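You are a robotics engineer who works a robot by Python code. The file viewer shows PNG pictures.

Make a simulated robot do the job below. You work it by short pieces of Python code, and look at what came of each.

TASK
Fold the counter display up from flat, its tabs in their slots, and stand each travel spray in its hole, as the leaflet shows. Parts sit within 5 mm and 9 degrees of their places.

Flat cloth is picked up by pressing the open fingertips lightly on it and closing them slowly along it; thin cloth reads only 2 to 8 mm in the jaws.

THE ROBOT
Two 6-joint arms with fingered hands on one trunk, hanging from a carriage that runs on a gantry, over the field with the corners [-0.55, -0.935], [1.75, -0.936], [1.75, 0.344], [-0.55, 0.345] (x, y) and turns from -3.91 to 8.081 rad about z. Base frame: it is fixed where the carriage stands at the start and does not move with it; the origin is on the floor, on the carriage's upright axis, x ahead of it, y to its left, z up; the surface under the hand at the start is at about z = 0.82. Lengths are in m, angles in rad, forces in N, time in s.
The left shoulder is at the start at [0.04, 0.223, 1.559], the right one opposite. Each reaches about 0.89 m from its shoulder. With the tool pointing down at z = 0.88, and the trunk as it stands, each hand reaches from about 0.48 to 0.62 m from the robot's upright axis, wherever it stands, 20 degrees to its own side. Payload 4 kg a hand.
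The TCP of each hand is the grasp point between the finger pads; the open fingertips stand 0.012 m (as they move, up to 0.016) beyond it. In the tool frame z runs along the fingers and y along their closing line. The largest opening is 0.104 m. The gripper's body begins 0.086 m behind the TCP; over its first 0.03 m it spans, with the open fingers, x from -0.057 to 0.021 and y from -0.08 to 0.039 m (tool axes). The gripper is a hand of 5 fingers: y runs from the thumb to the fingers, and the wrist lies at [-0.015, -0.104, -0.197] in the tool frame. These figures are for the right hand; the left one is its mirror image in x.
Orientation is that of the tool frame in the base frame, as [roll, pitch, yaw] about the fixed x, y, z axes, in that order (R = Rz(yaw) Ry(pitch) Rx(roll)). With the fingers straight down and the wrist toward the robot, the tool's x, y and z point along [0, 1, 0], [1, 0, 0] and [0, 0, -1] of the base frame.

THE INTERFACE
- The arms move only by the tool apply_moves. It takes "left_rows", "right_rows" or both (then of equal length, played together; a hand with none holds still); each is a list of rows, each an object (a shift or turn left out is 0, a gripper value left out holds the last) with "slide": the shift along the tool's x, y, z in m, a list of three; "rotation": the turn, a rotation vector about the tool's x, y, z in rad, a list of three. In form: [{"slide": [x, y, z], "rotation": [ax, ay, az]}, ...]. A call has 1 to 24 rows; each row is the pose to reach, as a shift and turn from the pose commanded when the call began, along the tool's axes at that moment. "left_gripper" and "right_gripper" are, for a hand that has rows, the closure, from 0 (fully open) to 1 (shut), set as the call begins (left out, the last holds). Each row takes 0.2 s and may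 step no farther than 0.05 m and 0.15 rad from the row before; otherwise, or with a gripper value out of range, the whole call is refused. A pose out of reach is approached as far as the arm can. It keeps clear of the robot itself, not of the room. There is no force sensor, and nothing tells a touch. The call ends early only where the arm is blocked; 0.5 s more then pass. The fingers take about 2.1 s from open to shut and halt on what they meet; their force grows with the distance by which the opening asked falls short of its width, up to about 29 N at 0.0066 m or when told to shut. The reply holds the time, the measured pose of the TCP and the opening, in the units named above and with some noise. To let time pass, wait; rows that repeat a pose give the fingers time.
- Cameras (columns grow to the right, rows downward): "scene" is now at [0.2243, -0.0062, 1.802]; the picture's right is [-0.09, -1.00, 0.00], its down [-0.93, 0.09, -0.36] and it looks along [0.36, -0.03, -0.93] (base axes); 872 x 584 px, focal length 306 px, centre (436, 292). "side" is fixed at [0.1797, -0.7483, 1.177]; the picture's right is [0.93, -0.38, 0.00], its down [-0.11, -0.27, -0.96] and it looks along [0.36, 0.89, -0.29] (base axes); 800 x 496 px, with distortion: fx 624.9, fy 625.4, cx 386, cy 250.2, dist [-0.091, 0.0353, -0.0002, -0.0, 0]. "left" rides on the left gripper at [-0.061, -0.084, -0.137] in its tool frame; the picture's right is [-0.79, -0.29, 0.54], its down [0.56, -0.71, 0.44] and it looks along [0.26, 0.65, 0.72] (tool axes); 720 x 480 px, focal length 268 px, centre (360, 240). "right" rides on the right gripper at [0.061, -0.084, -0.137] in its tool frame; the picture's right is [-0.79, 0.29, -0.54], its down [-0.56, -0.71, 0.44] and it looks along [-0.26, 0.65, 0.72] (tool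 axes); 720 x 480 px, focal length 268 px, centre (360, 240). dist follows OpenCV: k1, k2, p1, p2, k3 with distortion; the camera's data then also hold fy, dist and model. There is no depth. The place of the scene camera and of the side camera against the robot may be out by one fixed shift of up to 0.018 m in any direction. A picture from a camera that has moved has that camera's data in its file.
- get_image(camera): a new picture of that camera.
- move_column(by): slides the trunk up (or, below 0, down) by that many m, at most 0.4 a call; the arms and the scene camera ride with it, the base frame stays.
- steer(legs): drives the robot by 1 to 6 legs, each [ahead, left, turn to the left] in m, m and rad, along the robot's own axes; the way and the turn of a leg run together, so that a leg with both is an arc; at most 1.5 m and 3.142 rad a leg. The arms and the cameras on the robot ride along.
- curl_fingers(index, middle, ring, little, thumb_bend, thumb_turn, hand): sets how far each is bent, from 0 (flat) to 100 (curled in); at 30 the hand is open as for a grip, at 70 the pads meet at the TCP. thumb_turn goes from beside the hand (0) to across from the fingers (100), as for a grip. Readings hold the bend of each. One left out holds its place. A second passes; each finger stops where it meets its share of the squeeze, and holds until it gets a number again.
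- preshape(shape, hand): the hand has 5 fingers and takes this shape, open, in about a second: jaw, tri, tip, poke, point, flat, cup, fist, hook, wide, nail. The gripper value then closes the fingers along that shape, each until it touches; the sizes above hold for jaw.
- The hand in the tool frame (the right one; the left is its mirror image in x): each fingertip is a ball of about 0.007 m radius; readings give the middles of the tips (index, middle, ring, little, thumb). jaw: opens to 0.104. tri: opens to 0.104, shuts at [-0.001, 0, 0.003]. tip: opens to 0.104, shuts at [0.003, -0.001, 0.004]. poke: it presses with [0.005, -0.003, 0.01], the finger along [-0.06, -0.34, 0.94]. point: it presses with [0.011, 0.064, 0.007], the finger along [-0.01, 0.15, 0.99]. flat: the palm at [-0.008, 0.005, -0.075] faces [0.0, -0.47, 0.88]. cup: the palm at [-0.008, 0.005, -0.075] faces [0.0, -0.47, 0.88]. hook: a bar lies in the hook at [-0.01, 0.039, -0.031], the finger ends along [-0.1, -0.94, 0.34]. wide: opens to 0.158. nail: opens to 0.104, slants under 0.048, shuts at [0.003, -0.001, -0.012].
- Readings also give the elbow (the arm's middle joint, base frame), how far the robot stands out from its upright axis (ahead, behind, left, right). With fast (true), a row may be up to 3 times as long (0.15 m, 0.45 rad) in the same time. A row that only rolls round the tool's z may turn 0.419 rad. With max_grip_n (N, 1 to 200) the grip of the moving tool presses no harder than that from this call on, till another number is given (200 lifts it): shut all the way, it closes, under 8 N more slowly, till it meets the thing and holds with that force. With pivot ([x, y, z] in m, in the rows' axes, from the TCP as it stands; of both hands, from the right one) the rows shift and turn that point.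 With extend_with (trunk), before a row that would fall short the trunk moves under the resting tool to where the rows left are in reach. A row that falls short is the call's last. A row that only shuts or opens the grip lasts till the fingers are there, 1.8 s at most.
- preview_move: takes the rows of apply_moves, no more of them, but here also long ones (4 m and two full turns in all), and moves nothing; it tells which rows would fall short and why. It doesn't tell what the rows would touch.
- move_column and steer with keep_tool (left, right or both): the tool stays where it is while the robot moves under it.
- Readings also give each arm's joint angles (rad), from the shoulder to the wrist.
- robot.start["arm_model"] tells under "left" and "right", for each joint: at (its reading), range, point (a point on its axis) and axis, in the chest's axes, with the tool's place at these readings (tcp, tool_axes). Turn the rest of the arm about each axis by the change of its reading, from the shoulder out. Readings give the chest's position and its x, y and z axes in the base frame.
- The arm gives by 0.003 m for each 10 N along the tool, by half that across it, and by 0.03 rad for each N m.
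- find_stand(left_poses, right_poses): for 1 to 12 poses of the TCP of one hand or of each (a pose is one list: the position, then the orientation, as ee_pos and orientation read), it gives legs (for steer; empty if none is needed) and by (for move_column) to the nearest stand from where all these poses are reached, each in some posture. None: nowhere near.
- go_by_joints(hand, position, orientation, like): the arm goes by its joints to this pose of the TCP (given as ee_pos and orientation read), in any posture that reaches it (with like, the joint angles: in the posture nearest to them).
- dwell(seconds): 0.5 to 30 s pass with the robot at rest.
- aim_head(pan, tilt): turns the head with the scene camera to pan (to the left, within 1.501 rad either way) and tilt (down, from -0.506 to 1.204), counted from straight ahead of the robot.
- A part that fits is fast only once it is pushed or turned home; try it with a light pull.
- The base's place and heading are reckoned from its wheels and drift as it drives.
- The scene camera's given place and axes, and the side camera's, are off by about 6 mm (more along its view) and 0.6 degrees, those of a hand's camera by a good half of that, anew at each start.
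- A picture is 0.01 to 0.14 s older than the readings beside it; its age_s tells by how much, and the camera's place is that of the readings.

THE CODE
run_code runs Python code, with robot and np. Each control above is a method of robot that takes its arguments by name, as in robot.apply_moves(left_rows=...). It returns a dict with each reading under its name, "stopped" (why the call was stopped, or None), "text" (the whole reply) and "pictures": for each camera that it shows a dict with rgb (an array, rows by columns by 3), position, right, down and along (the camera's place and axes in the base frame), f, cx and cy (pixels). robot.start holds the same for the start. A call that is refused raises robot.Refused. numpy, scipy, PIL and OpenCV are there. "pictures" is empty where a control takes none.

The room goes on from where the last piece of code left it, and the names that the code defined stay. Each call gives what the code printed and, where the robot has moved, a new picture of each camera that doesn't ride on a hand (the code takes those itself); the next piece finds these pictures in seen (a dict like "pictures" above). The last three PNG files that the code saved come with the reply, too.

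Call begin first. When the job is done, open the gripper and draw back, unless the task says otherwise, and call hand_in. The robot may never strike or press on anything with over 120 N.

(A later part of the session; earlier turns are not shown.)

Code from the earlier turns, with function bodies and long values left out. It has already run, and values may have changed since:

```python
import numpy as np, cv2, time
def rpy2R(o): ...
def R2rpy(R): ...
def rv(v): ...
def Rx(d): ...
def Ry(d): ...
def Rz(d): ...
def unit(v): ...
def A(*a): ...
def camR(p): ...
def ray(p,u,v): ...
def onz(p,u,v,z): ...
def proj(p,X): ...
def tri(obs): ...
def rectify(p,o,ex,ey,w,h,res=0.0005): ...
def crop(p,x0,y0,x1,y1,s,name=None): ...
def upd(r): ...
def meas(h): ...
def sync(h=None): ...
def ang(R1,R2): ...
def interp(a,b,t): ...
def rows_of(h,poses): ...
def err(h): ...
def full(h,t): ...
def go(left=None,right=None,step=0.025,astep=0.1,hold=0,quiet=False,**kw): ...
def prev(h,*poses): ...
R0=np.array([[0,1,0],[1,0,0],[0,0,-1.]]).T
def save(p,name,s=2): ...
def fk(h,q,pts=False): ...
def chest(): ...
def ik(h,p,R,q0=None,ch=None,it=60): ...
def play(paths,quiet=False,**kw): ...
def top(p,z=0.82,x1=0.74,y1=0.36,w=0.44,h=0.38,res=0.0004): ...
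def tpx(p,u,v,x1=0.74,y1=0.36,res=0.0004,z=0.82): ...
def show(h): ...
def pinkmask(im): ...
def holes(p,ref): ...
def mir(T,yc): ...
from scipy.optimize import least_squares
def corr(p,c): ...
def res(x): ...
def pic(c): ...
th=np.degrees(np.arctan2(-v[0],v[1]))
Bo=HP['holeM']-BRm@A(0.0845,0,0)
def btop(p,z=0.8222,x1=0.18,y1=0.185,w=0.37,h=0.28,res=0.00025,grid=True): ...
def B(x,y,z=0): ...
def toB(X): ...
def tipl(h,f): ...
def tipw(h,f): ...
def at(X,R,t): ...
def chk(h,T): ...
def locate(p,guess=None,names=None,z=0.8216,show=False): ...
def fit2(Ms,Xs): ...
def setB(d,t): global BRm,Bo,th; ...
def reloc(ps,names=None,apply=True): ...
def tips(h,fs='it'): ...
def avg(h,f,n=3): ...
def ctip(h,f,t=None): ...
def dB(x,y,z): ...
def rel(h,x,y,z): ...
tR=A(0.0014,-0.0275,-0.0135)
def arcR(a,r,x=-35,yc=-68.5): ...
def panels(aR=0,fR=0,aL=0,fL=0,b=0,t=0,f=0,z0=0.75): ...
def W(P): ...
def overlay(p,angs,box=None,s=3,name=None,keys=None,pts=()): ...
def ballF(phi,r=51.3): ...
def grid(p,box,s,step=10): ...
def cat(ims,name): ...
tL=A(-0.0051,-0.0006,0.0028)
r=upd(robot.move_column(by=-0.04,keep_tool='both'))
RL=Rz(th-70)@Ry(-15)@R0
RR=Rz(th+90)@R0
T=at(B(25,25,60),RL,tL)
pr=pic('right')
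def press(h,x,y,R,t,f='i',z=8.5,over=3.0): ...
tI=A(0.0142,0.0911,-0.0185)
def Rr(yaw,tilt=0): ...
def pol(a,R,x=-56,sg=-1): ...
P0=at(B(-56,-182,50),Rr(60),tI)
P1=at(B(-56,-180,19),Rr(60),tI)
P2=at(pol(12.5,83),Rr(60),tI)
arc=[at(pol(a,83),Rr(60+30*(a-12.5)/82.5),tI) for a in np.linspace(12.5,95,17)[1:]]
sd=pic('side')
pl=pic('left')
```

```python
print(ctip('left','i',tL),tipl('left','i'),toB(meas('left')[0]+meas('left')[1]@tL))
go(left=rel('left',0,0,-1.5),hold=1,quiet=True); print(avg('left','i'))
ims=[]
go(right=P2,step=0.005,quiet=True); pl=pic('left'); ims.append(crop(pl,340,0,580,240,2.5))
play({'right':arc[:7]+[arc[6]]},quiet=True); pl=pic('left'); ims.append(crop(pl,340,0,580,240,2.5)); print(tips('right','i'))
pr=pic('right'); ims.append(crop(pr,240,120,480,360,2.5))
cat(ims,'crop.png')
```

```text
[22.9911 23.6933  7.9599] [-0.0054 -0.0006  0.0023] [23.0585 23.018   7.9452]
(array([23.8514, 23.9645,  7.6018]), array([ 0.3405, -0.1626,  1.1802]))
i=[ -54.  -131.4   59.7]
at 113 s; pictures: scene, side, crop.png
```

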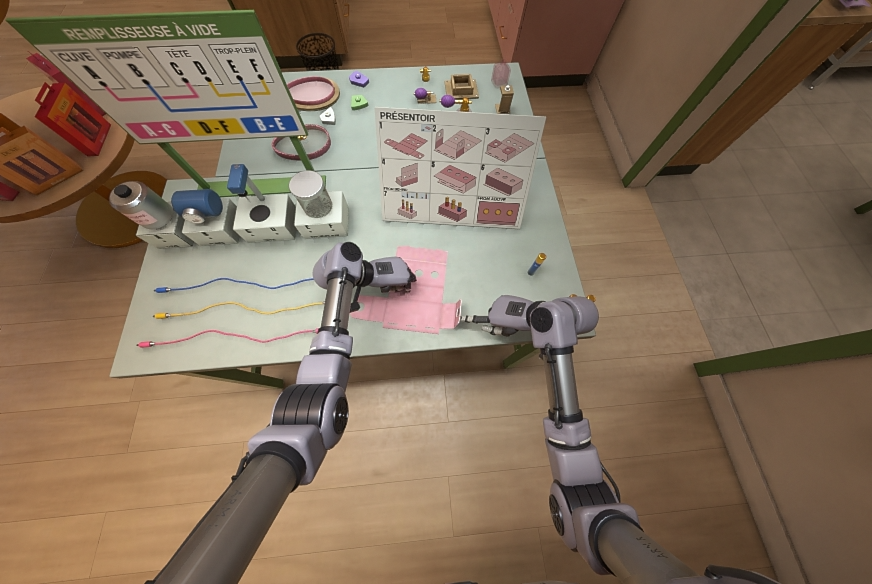

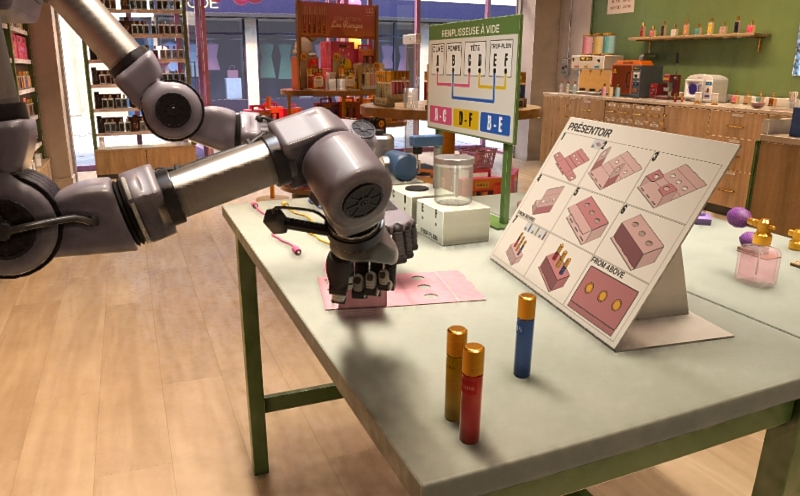

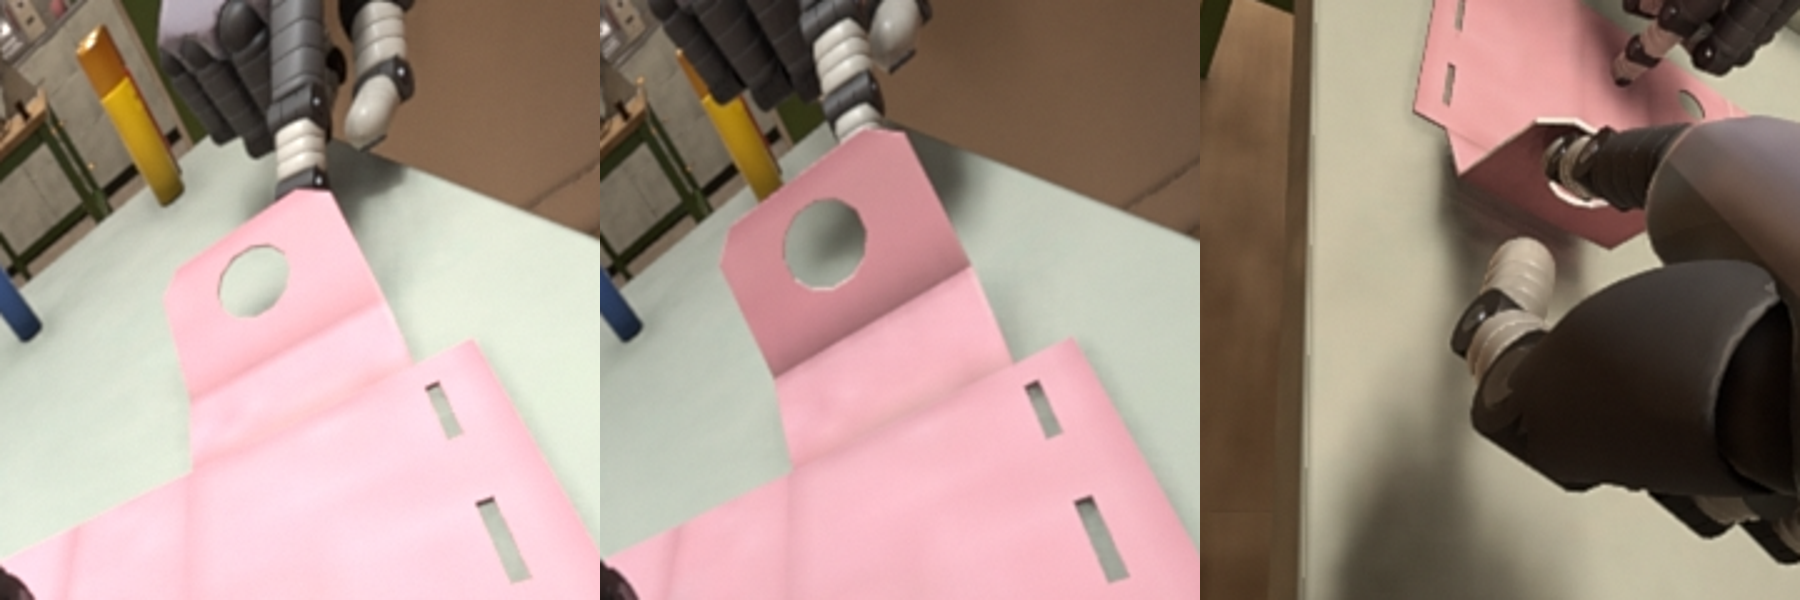

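```python
arc2=[at(pol(a,R),Rr(60+30*(a-12.5)/82.5),tI) for a,R in zip(np.linspace(48.6,100,11)[1:],np.linspace(83,76,11)[1:])]
play({'right':arc2+[arc2[-1]]}); pl0=pic('left'); pr0=pic('right')
back=[at(pol(a,78),Rr(90),tI) for a in [90,80,70,60]]+[at(B(-56,-135,70),Rr(90),tI)]*2
play({'right':back}); pl=pic('left'); pr=pic('right')
cat([overlay(pl0,dict(aR=76,fR=48),box=(300,0,560,220),s=3),overlay(pl,dict(aR=52,fR=34),box=(300,0,560,220),s=3),overlay(pr,dict(aR=52,fR=34),box=(260,140,420,360),s=3)],'crop.png')
```

```text
right at [ 0.4515 -0.0086  0.878 ] err mm [-0.5 -0.2  0.2] deg [ 0.1 -0.1  0. ] w 0.0463 t 115.1
right at [ 0.4341 -0.0793  0.8705] err mm [-1.3  1.  -1.7] deg [ 0.1 -0.2  0. ] w 0.0455 t 116.7
at 117 s; pictures: scene, side
```

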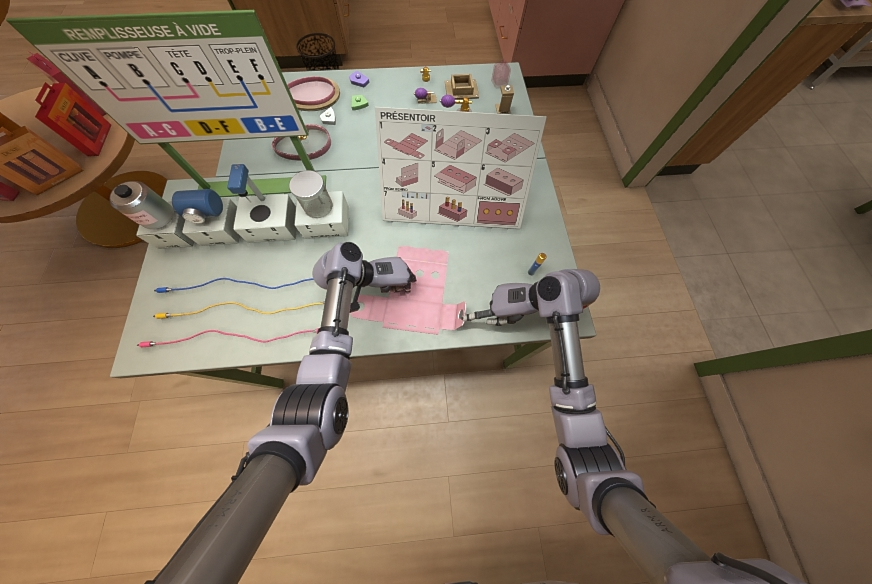

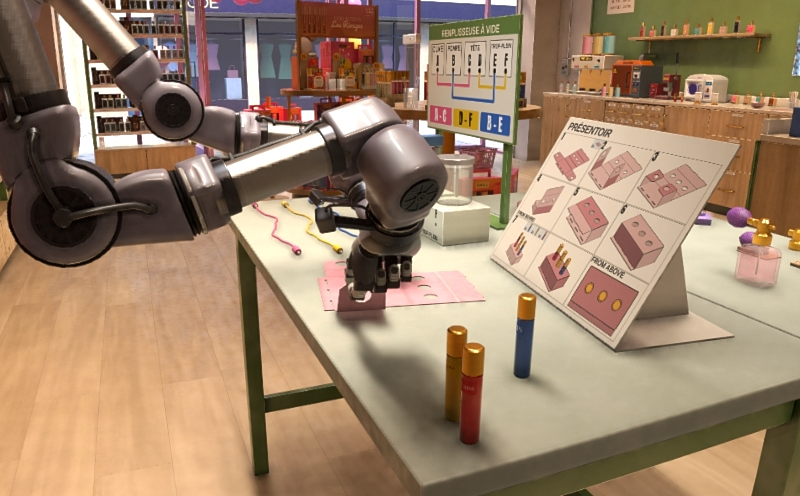

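View /workdir/runs/start0/crop.png

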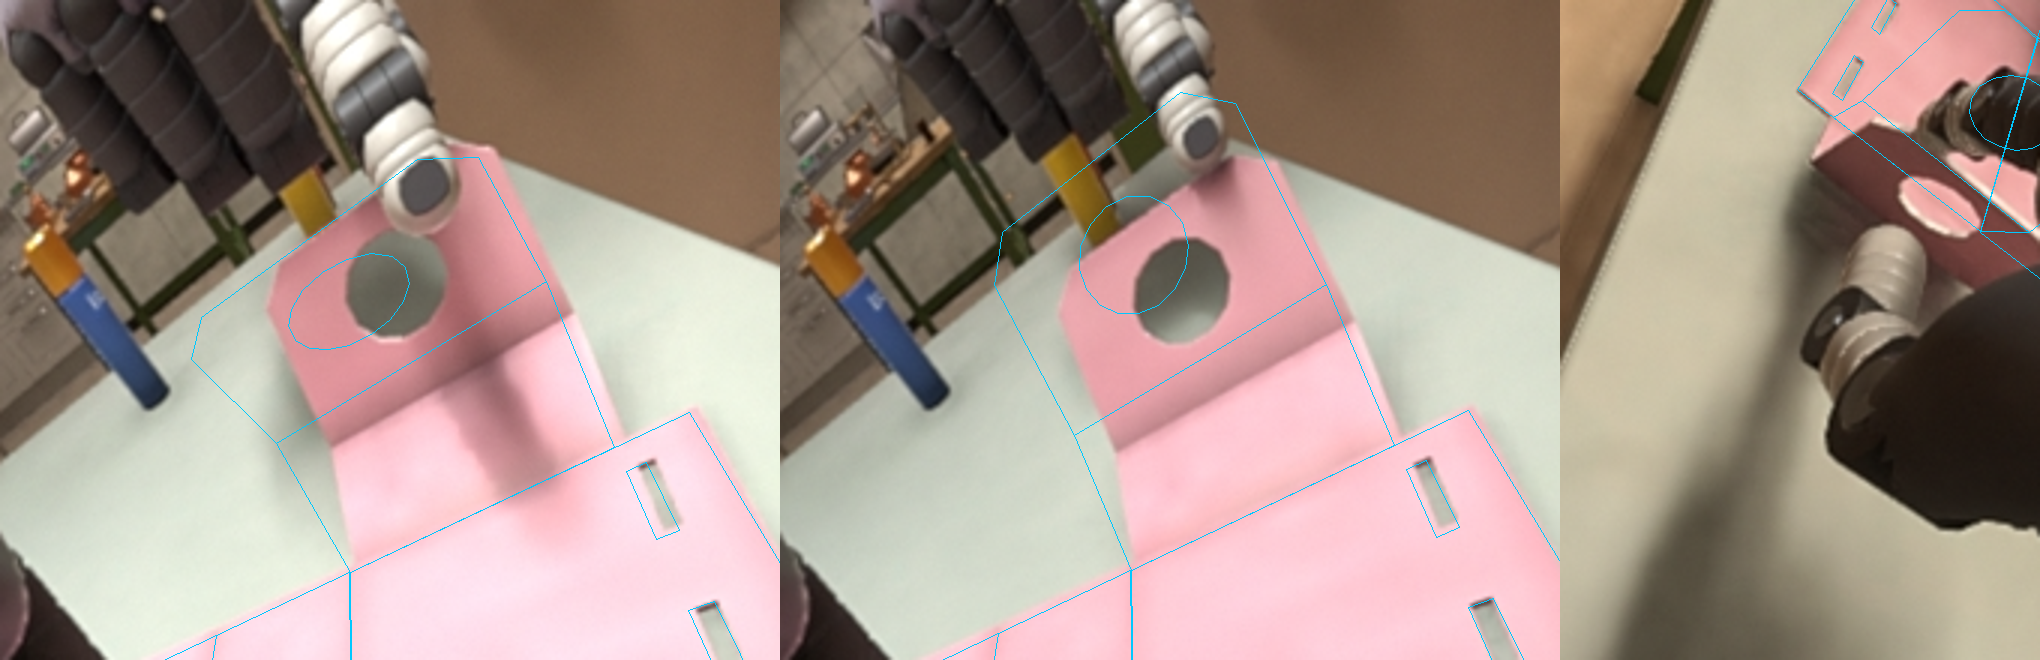

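```python
ANG=dict(aR=0,fR=0,aL=0,fL=0,b=0,t=0,f=0)
def fitang(picks,free,ang=None,apply=False,prior=None):
    a0=dict(ang or ANG); a0.update(dx=0,dy=0,dth=0,dz=0)
    def model(x):
        a=dict(a0); a.update(zip(free,x)); return a
    def res(x):
        a=model(x); pn=panels(**{k:a[k] for k in ANG}); r=[]
        for p,k,i,u,v in picks:
            X=pn[k].mean(0) if i is None else pn[k][i]
            X=Rz(a['dth'])@X+A(a['dx'],a['dy'],a['dz']); r+=list(proj(p,B(*X))[0]-A(u,v))
        r+=[0.01*(xi-a0[k]) for xi,k in zip(x,free)]
        return np.array(r)
    s=least_squares(res,[a0[k] for k in free],loss='soft_l1'); a=model(s.x)
    print({k:round(float(a[k]),1) for k in free},'res',np.round(s.fun[:-len(free)],1))
    if apply:
        for k in ANG: ANG[k]=a[k]
        setB(A(a['dx'],a['dy']),a['dth'])
    return a
def px(p,box,s,x0=0): return lambda k,i,u,v:(p,k,i,box[0]+(u-x0)/s-0.5,box[1]+v/s-0.5)
f1=px(pl,(300,0),3,780); f2=px(pr,(260,140),3,1560)
fitang([f1('wallR',1,1116,451),f1('wallR',2,1353,322),f1('flapR',1,1060,312),f1('flapR',2,1071,270),f1('flapR',4,1277,160),f1('fhR',None,1182,291),f1('base',2,1475,406),f1('base',1,1133,566),f2('wallR',2,1811,161),f2('flapR',4,1868,122),f2('fhR',None,1939,206),f2('base',2,1798,90)],['aR','fR','dx','dy'],dict(ANG,aR=15,fR=50))
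```

```text
{'aR': 19.1, 'fR': 44.8, 'dx': -2.4, 'dy': -1.1} res [-0.   1.9 -0.1  0.3 -0.4 -0.  -0.2 -1.2 -1.7  1.  -1.   0.2  1.2 -1.1  2.1 -0.4 -0.5 -0.5  0.8  0.8  0.1  0.1 -2.4 -0.9]
at 117 s; pictures: none, as the robot has not moved
```

```python
ANG.update(aR=19,fR=45)
go(right=at(B(-45,-165,75),Rr(75,6),tI),quiet=True)
go(right=at(B(-38,-160,20),Rr(70,6),tI),step=0.015,quiet=True)
go(right=at(B(-36,-135,11),Rr(70,6),tI),step=0.008,hold=1,quiet=True); print(tips('right'))
path=[(11,54),(12,50),(14,46),(17,44),(21,42),(26,40),(32,38),(39,37),(47,36),(55,35),(63,34),(71,34),(79,34),(87,34),(93,34),(97,34)]
P=[at(pol(a,R,-36),Rr(70+20*min(1,(a-11)/70),6-6*min(1,(a-11)/70)),tI) for a,R in path]
play({'right':P[:8]+[P[7]]}); pl1=pic('left')
play({'right':P[8:]+[P[-1]]*2}); pl0=pic('left'); pr0=pic('right'); print(tips('right'))
cat([overlay(pl1,dict(aR=51,fR=45),box=(340,0,560,220),s=3),overlay(pl0,dict(aR=110,fR=45),box=(340,0,560,220),s=3),overlay(pr0,dict(aR=110,fR=45),box=(260,120,420,340),s=3)],'crop.png')
```

```text
i=[ -37.6 -135.2   11.5] t=[ -60.3 -189.    24.9]
right at [ 0.4412 -0.0507  0.8305] err mm [-0.2  0.9 -1.5] deg [-0.1  0.3  0. ] w 0.0452 t 122.6
right at [ 0.4677 -0.0217  0.8365] err mm [ 0.7 -0.7 -0.2] deg [-0.   0.1 -0.3] w 0.0539 t 125.1
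i=[-35.8 -62.2  45. ] t=[ -39.  -130.8   42.2]
at 125 s; pictures: scene, side, crop.png
```

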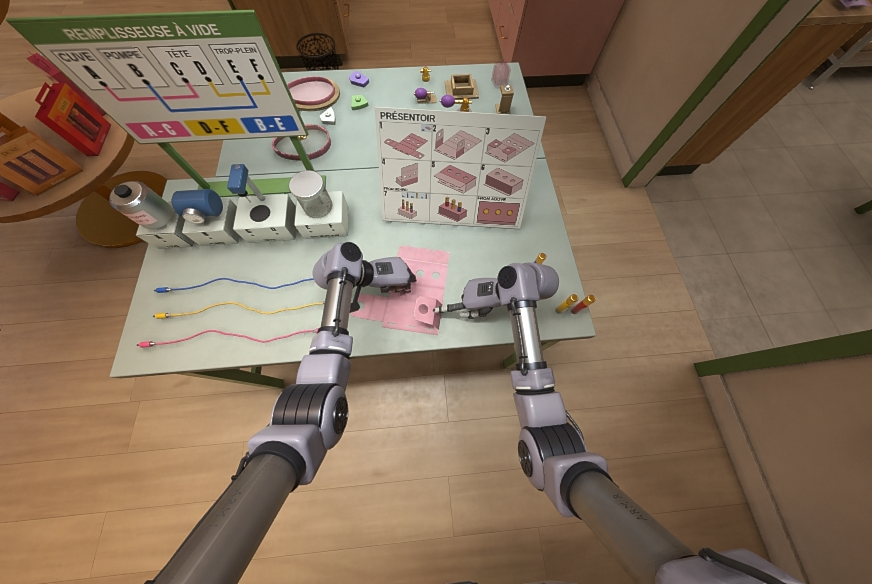

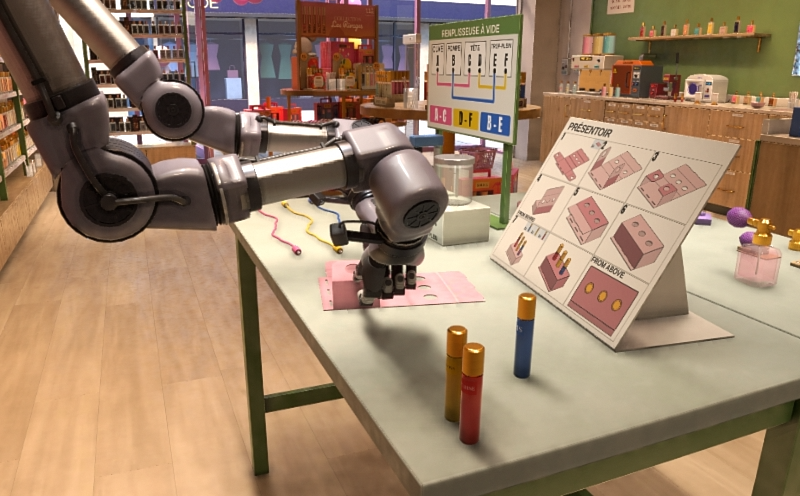

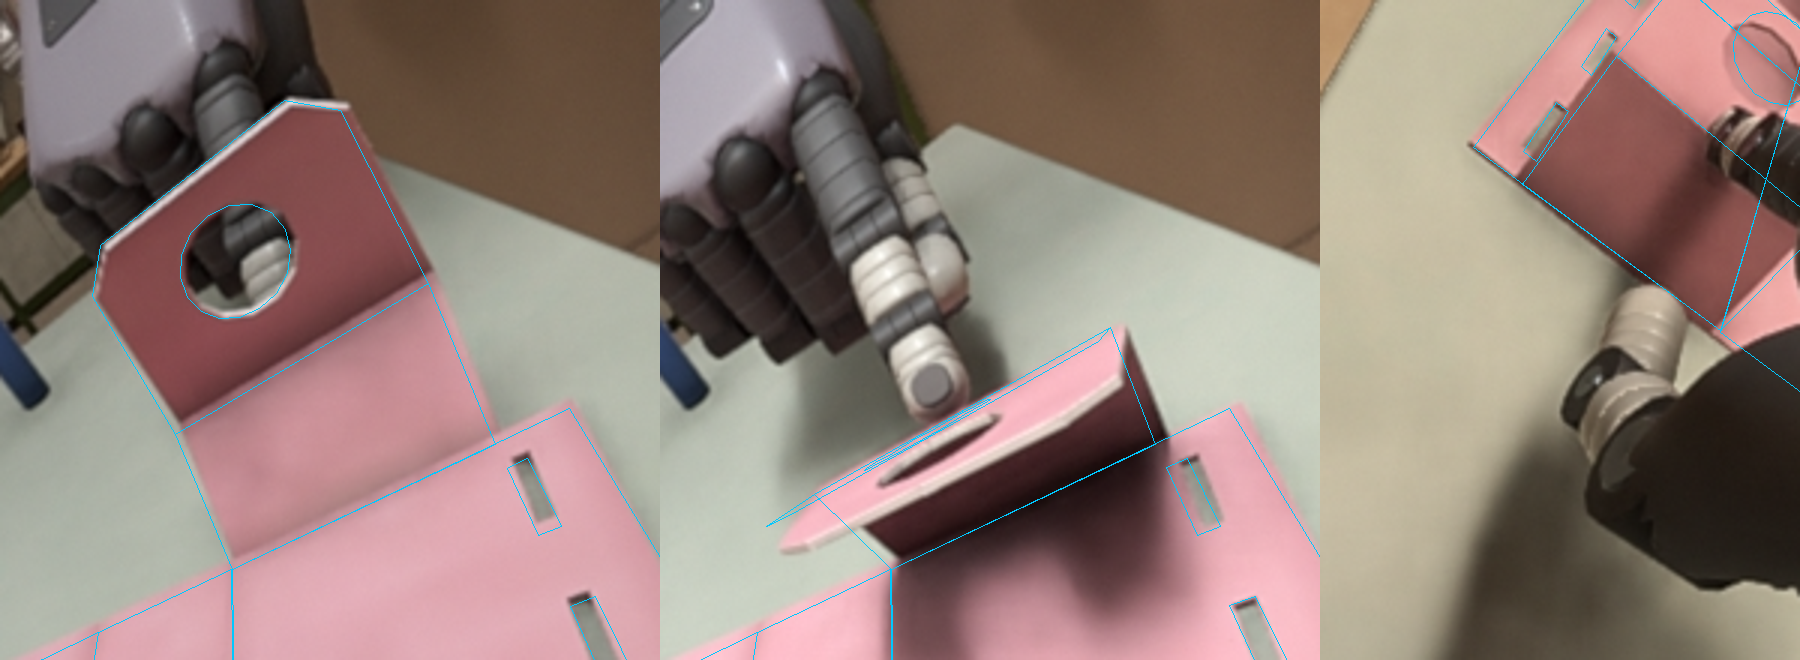

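```python
go(right=at(B(-36,-85,50),Rr(90),tI),step=0.005,quiet=True)
go(right=at(B(-50,-120,70),Rr(90),tI),step=0.01,hold=2,quiet=True); show('right')
pl=pic('left'); pr=pic('right')
ANG.update(aR=86,fR=45)
cat([overlay(pl,ANG,box=(340,0,580,220),s=4),overlay(pr,ANG,box=(240,110,420,360),s=4)],'crop.png')
```

```text
right fingers [0.0, 100.0, 100.0, 100.0, 99.0, 87.0] 0.0551 [[15.8, 101.0, -31.3], [-9.9, -7.0, -57.6], [-25.2, -9.7, -62.9], [-41.5, -12.5, -66.9], [18.2, 31.6, -26.4]]
at 128 s; pictures: scene, side, crop.png
```

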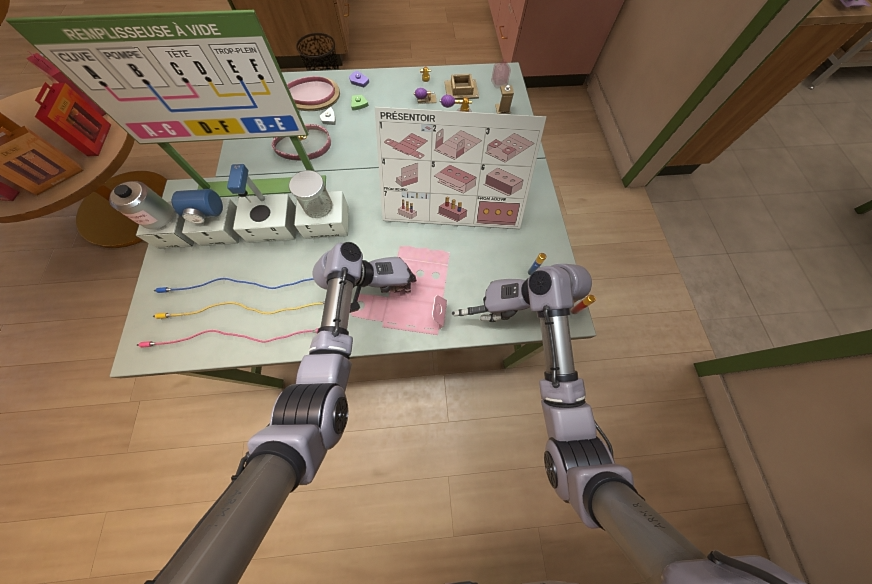

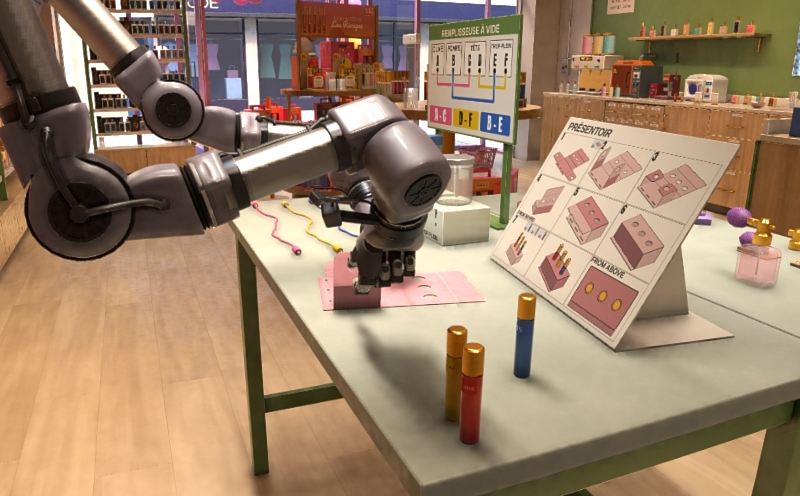

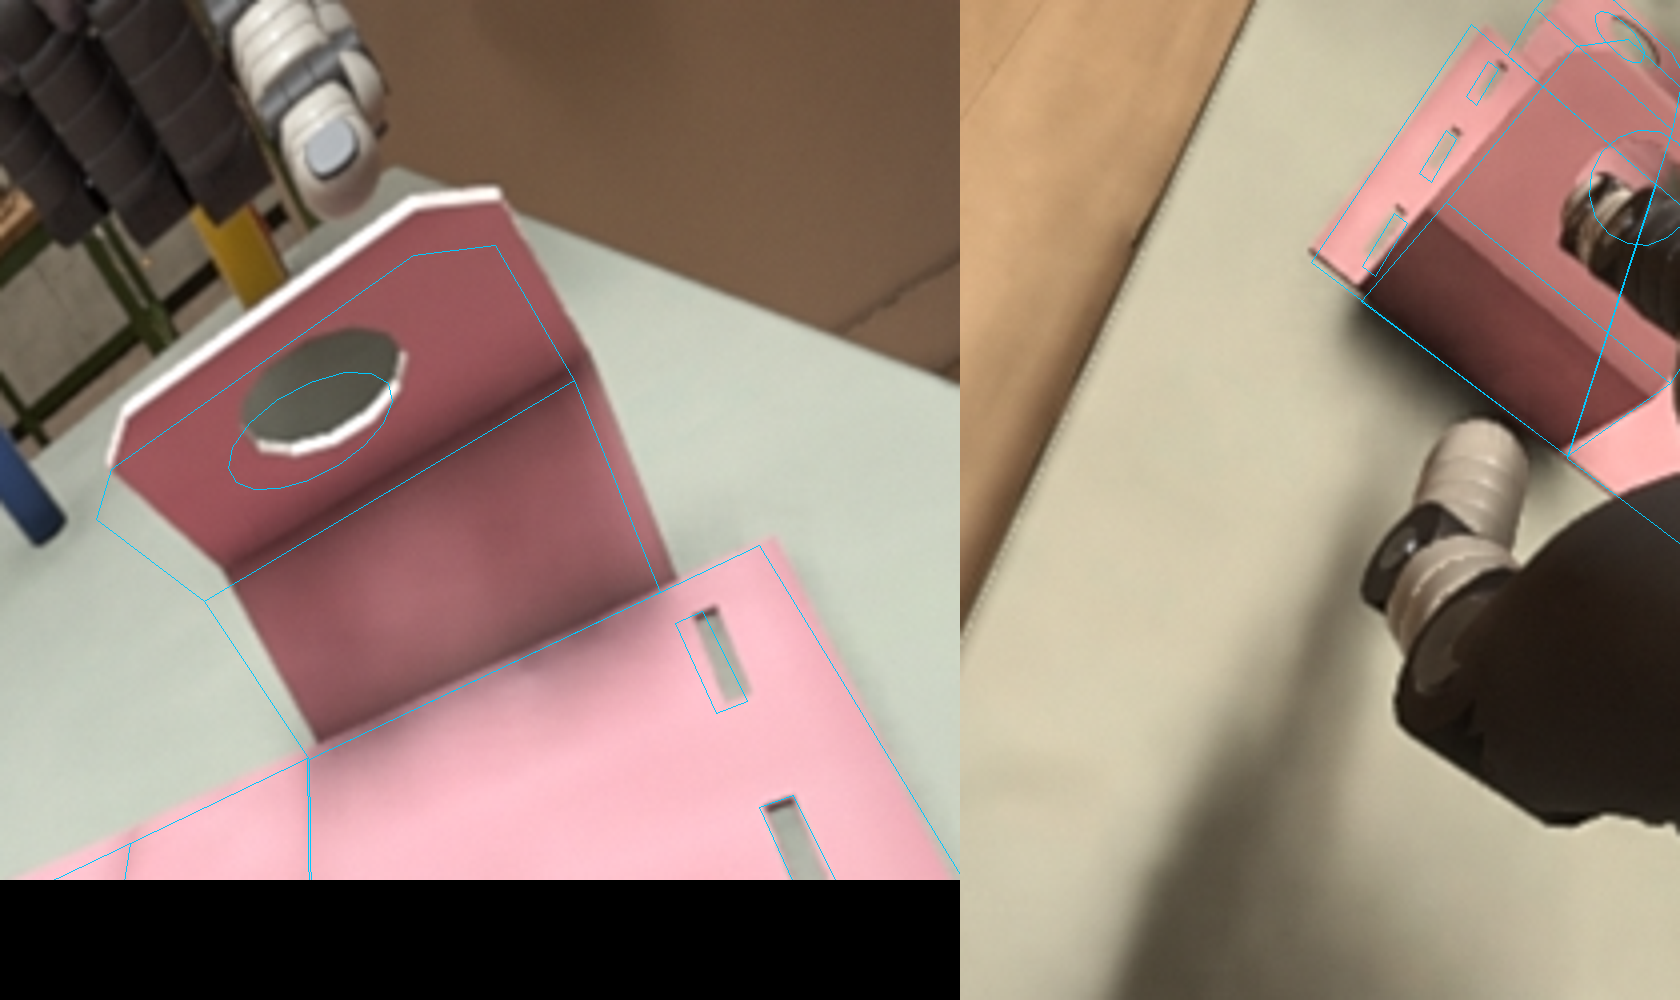

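```python
f1=px(pl,(340,0),4,0); f2=px(pr,(240,110),4,960)
k1=[f1('wallR',0,317,745),f1('wallR',1,226,572),f1('wallR',2,591,358),f1('wallR',3,676,580),f1('flapR',1,109,463),f1('flapR',2,125,411),f1('flapR',3,415,202),f1('flapR',4,500,191),f1('fhR',None,324,390),f1('base',2,777,538),f1('s2',None,721,656)]
k2=[f2('wallR',0,1569,452),f2('wallR',3,1362,293),f2('wallR',2,1436,212),f2('wallR',1,1655,396),f2('base',2,1310,249),f2('base',3,1484,29),f2('s2',None,1388,236),f2('s1',None,1443,155),f2('s0',None,1490,85)]
fitang(k1,['aR','fR','dx','dy','dth']); fitang(k2,['aR','dx','dy','dth']); fitang(k1+k2,['aR','fR','dx','dy','dth'])
f1=px(pl0,(340,0),3,660); f2=px(pr0,(260,120),3,1320)
fitang([f1('wallR',0,897,560),f1('wallR',2,1126,328),f1('wallR',3,1168,437),f1('flapR',1,781,548),f1('flapR',4,1122,376),f1('fhR',None,938,450),f1('base',2,1242,403),f1('s2',None,1201,492),f2('wallR',0,1720,330),f2('wallR',3,1518,180),f2('wallR',2,1613,53),f2('base',2,1469,144)],['aR','fR','dx','dy','dth'],dict(ANG,aR=110))
```

```text
{'aR': 76.2, 'fR': 48.8, 'dx': -0.0, 'dy': -3.2, 'dth': -2.3} res [ 1.1 -0.  -0.4 -0.1 -0.3 -0.1  0.3  0.7  0.8  0.3 -0.  -0.3 -0.1 -0.6 -0.7  1.3 -0.7  0.3  0.4 -0.3  0.3 -0.6]
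{'aR': 76.4, 'dx': 1.1, 'dy': 0.7, 'dth': -1.9} res [-1.2  0.1 -0.  -0.4 -0.7 -0.6  1.   0.5  0.6  0.8 -0.4 -0.3 -0.1  0.3  0.4 -0.4  0.4 -0.1]
{'aR': 76.5, 'fR': 48.0, 'dx': 0.2, 'dy': -2.3, 'dth': -2.5} res [ 1.1  0.6 -0.4  0.5  0.1  0.6  0.6  1.5  0.3  0.5 -0.6 -0.3 -0.4 -0.6 -0.8  1.4 -0.9  0.7  0.9  0.5  0.6  0.5 -2.9  1.  -2.  -0.1 -2.9 -0.5 -0.8  1.4 -1.4
  0.9 -0.9  0.3 -1.8  0.6 -0.7  0.1 -0.2  0.5]
{'aR': 112.5, 'fR': 48.5, 'dx': -0.4, 'dy': -1.9, 'dth': -1.4} res [ 0.6  0.8 -1.2  0.3 -1.   0.7  0.9 -0.  -1.2 -0.5  0.7  0.9 -0.4  0.4 -0.2 -0.1 -2.3  0.2 -0.7 -0.2 -0.8 -0.9 -0.8 -0.8]
at 128 s; pictures: none, as the robot has not moved
```

```python
setB(A(0.6,-0.5),-2.1); ANG.update(aR=76.5,fR=48)
upd(robot.curl_fingers(index=0,hand='right')); upd(robot.dwell(seconds=0.5)); show('right'); tI=tipl('right','i')
def wallpt(a,s,x=-36,sg=-1,off=7.75):
    d=A(0,sg*np.cos(np.radians(a)),np.sin(np.radians(a))); n=A(0,sg*np.sin(np.radians(a)),-np.cos(np.radians(a)))
    return B(*(A(x,sg*75,0.75)+s*d+off*n))
RR=Rr(88,4)
go(right=at(wallpt(55,38),RR,tI),step=0.012,hold=1,quiet=True); print(tips('right'))
P=[at(wallpt(a,s_),RR,tI) for a,s_ in zip(np.linspace(65,126,12),np.linspace(37,31,12))]
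play({'right':P+[P[-1]]*2}); print(tips('right')); show('right')
pl0=pic('left'); pr0=pic('right')
cat([overlay(pl0,dict(aR=126,fR=48),box=(340,40,580,260),s=4),overlay(pr0,dict(aR=126,fR=48),box=(260,110,440,330),s=4)],'crop.png')
```

```text
right fingers [0.0, 100.0, 100.0, 100.0, 99.0, 87.0] 0.0497 [[15.3, 94.5, -23.1], [-9.9, -7.0, -57.6], [-25.2, -9.7, -62.9], [-41.5, -12.5, -66.9], [18.2, 31.6, -26.4]]
i=[ -35.9 -100.1   28.1] t=[ -40.8 -164.6   34. ]
right at [ 0.4598 -0.0144  0.834 ] err mm [-0.4  2.2 -0.6] deg [ 0.1 -0.   0. ] w 0.0542 t 134.6
i=[-37.  -55.   36.4] t=[ -42.  -123.4   37.5]
right fingers [0.0, 100.0, 100.0, 100.0, 99.0, 87.0] 0.0542 [[15.5, 100.0, -30.0], [-9.9, -7.0, -57.6], [-25.2, -9.7, -62.9], [-41.5, -12.5, -66.9], [18.2, 31.6, -26.4]]
at 136 s; pictures: scene, side, crop.png
```

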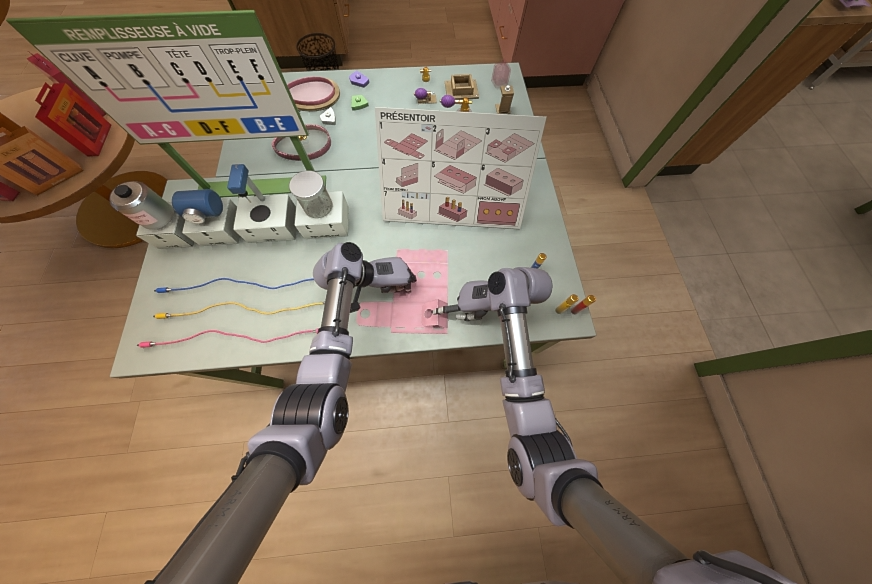

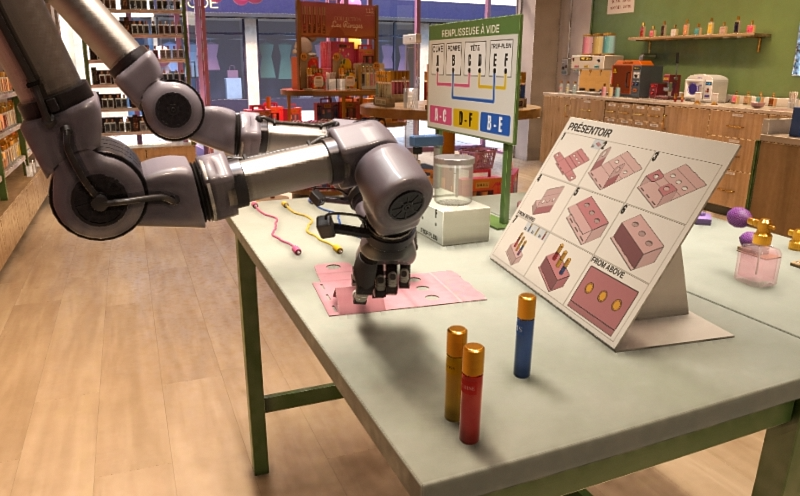

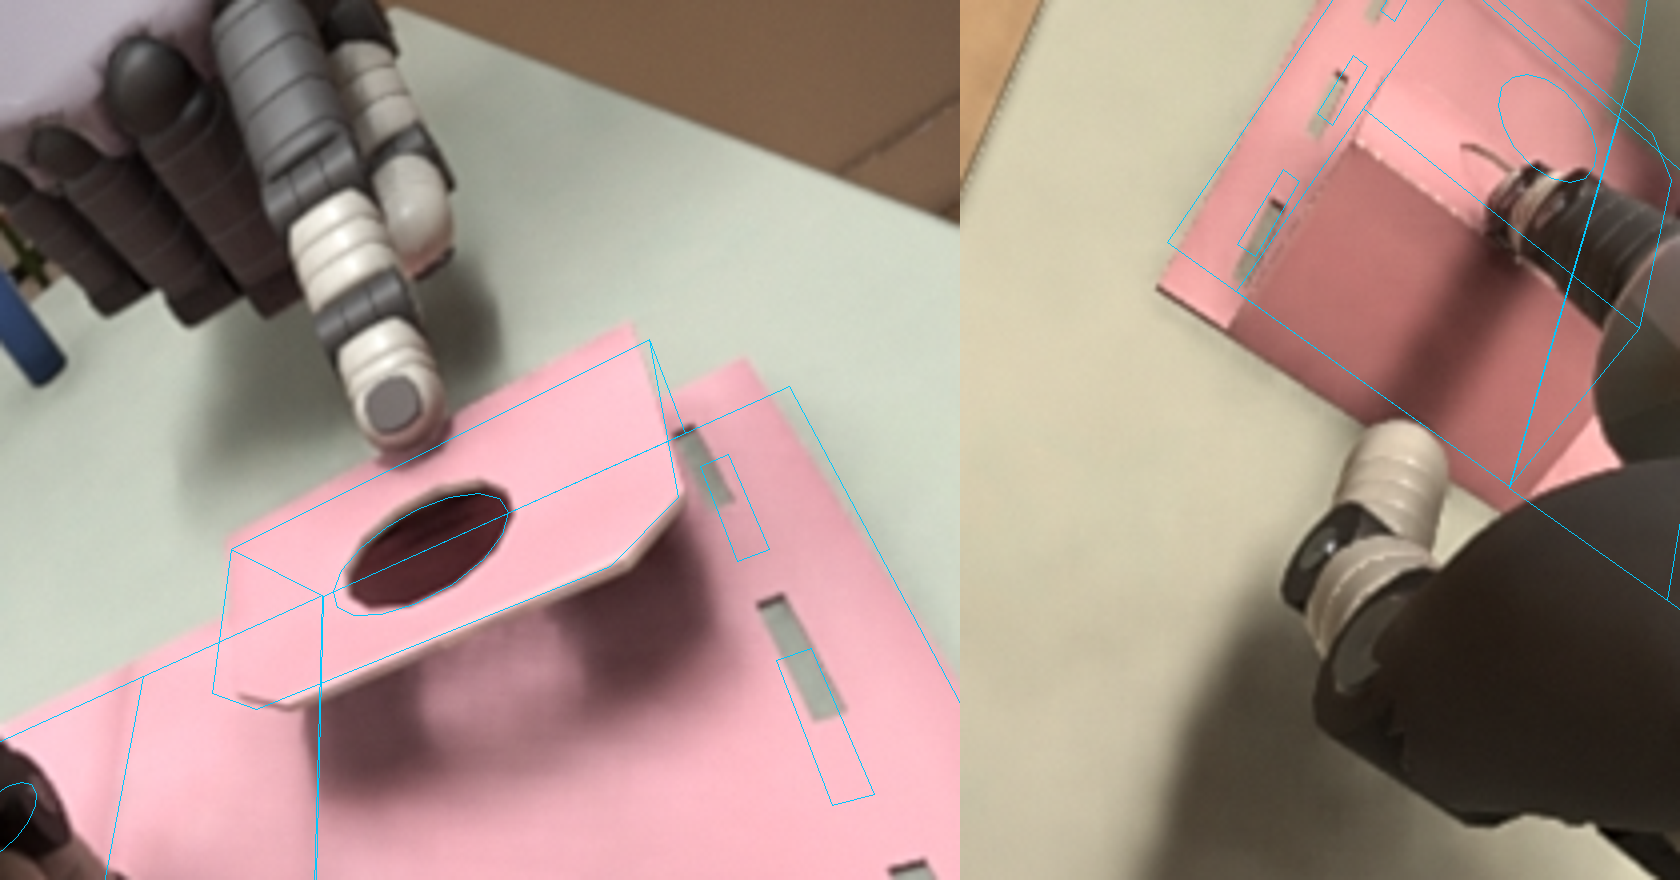

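```python
f1=px(pl0,(340,40),4,0); f2=px(pr0,(260,110),4,960)
fitang([f1('wallR',2,633,324),f1('wallR',1,228,541),f1('flapR',4,685,500),f1('flapR',3,626,571),f1('flapR',2,292,707),f1('fhR',None,430,545),f1('base',2,746,357),f1('s2',None,704,468),f1('s1',None,801,658),f2('wallR',0,1503,512),f2('wallR',3,1228,327),f2('wallR',2,1357,142),f2('base',2,1157,288),f2('s2',None,1260,243),f2('s1',None,1327,105)],['aR','fR','dx','dy','dth'],dict(ANG,aR=130),apply=True)
go(right=rel('right',0,-5,12),step=0.004,quiet=True)
go(right=rel('right',0,-30,15),step=0.006,quiet=True)
go(right=rel('right',-10,-25,25),left=rel('left',0,0,25),step=0.01,quiet=True)
go(left=rel('left',0,15,40),hold=2,quiet=True)
pl=pic('left'); pr=pic('right'); ANG.update(aR=95)
cat([overlay(pl,ANG,s=2.5),overlay(pr,ANG,box=(240,110,420,360),s=4)],'crop.png')
```

```text
{'aR': 128.8, 'fR': 52.2, 'dx': -0.6, 'dy': -7.6, 'dth': 2.5} res [-0.7 -0.   0.5 -0.5 -0.1 -0.6  0.5 -0.6 -0.3  1.3 -0.3  1.1  2.2  1.5  0.8  1.6  0.7  2.1  1.9  1.7 -0.1  1.8 -1.2  0.5 -0.5 -0.2 -0.4  1.   0.1  1.7]
at 141 s; pictures: scene, side, crop.png
```

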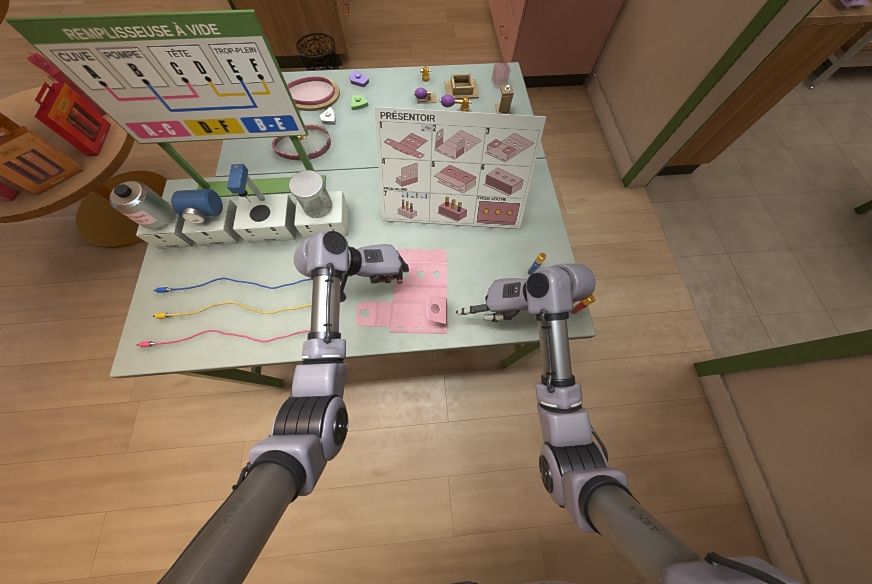

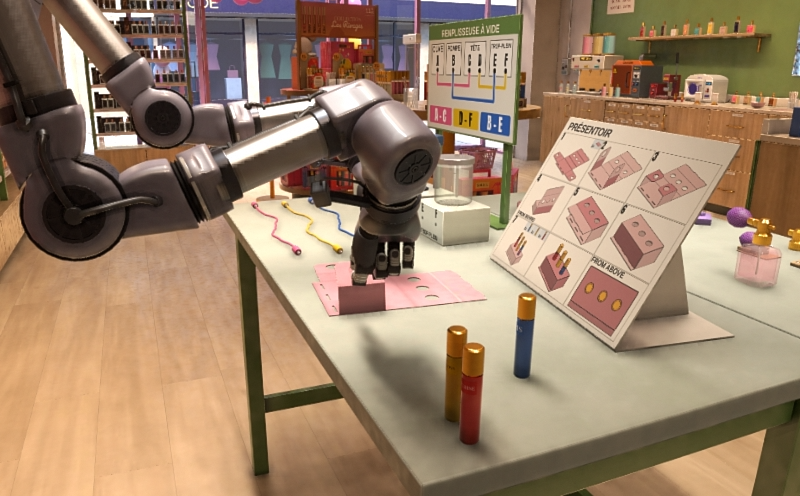

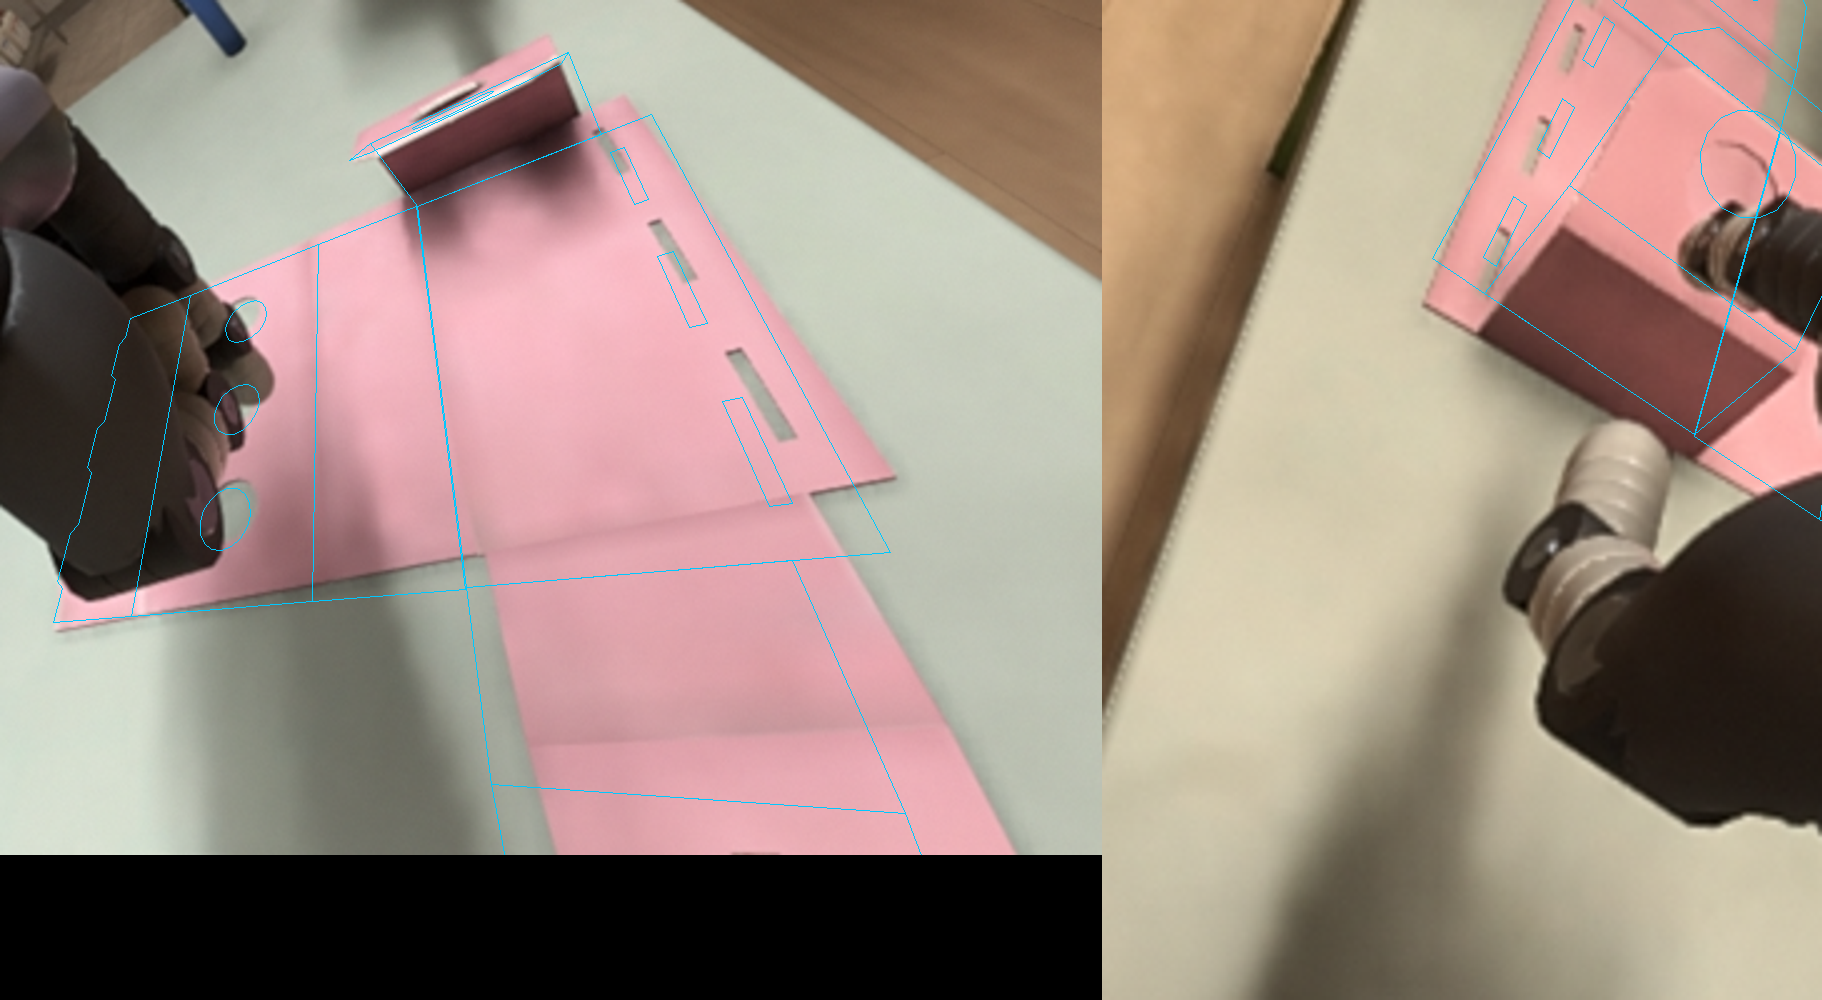

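```python
def autobox(p,angs):
    H,Wd=p['rgb'].shape[:2]; uv=np.vstack([proj(p,W(v)) for v in panels(**angs).values()]); return (int(max(0,uv[:,0].min()-20)),int(max(0,uv[:,1].min()-20)),int(min(Wd,uv[:,0].max()+20)),int(min(H,uv[:,1].max()+20)))
bx=autobox(pl,ANG); f1=px(pl,bx,2.5,0); f2=px(pr,(240,110),4,1102)
k1=[f1('wallR',0,408,195),f1('wallR',3,580,113),f1('wallR',2,549,36),f1('wallR',1,358,136),f1('flapR',4,566,59),f1('fhR',None,447,103),f1('base',2,625,95),f1('base',3,896,476),f1('base',0,484,552),f1('s2',None,614,151),f1('s1',None,672,250),f1('s0',None,761,393),f1('front',1,55,630)]
k2=[f2('wallR',0,1697,459),f2('wallR',3,1478,331),f2('wallR',2,1563,225),f2('wallR',1,1793,373),f2('base',2,1423,303),f2('s2',None,1495,260),f2('s1',None,1536,146),f2('s0',None,1573,49),f2('flapR',4,1640,74)]
fitang(k1,['aR','fR','dx','dy','dth']); fitang(k2,['aR','fR','dx','dy','dth']); fitang(k1+k2,['aR','fR','dx','dy','dth'],apply=True); print(Bo,th); show('left'); show('right')
cat([overlay(pl,ANG,s=2.5),overlay(pr,ANG,box=(240,110,420,360),s=3.5)],'crop.png')
```

```text
{'aR': 95.3, 'fR': 59.7, 'dx': -2.0, 'dy': -8.6, 'dth': 4.1} res [ 0.1  0.5  0.7  1.4 -0.1  0.4  1.9 -0.7 -3.2 -0.1  1.2  0.7  1.   0.2 -0.1 -0.2  2.  -0.6 -0.9  0.4 -0.1  0.5 -1.2  0.   4.1  0.1]
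{'aR': 95.6, 'fR': 64.8, 'dx': -3.2, 'dy': -7.4, 'dth': 4.3} res [-0.3 -0.3 -0.1  0.1 -0.  -0.4  1.2  0.1 -0.2 -0.8 -0.4  0.4 -0.1  0.1 -0.4  0.1  0.6  0.6]
{'aR': 95.5, 'fR': 59.8, 'dx': -2.3, 'dy': -8.5, 'dth': 4.1} res [ 0.4  0.4  1.2  1.3  0.5  0.3  2.3 -0.8 -2.5  0.2  1.7  0.8  1.6  0.1  0.5  0.1  2.2 -0.5 -0.4  0.4  0.4  0.5 -0.7  0.2  4.2 -0.1 -0.1  0.8  0.   1.   0.2
  0.5  1.5  1.2  0.  -0.1 -0.1  1.2  0.4  0.9  0.1  0.9  3.  -0.2]
[0.513  0.1181 0.8216] -6.336049648312131
left poke [71.0, 93.0, 95.0, 96.0, 100.0, 100.0] 0.0 [[-5.2, 0.1, 2.5], [10.6, -4.2, -47.5], [26.2, -7.1, -55.6], [42.2, -10.4, -61.9], [-5.8, -2.9, -41.0]]
right fingers [0.0, 100.0, 100.0, 100.0, 99.0, 87.0] 0.0501 [[14.9, 95.9, -24.1], [-9.9, -7.0, -57.6], [-25.2, -9.7, -62.9], [-41.5, -12.5, -66.9], [18.2, 31.6, -26.4]]
at 141 s; pictures: crop.png
```

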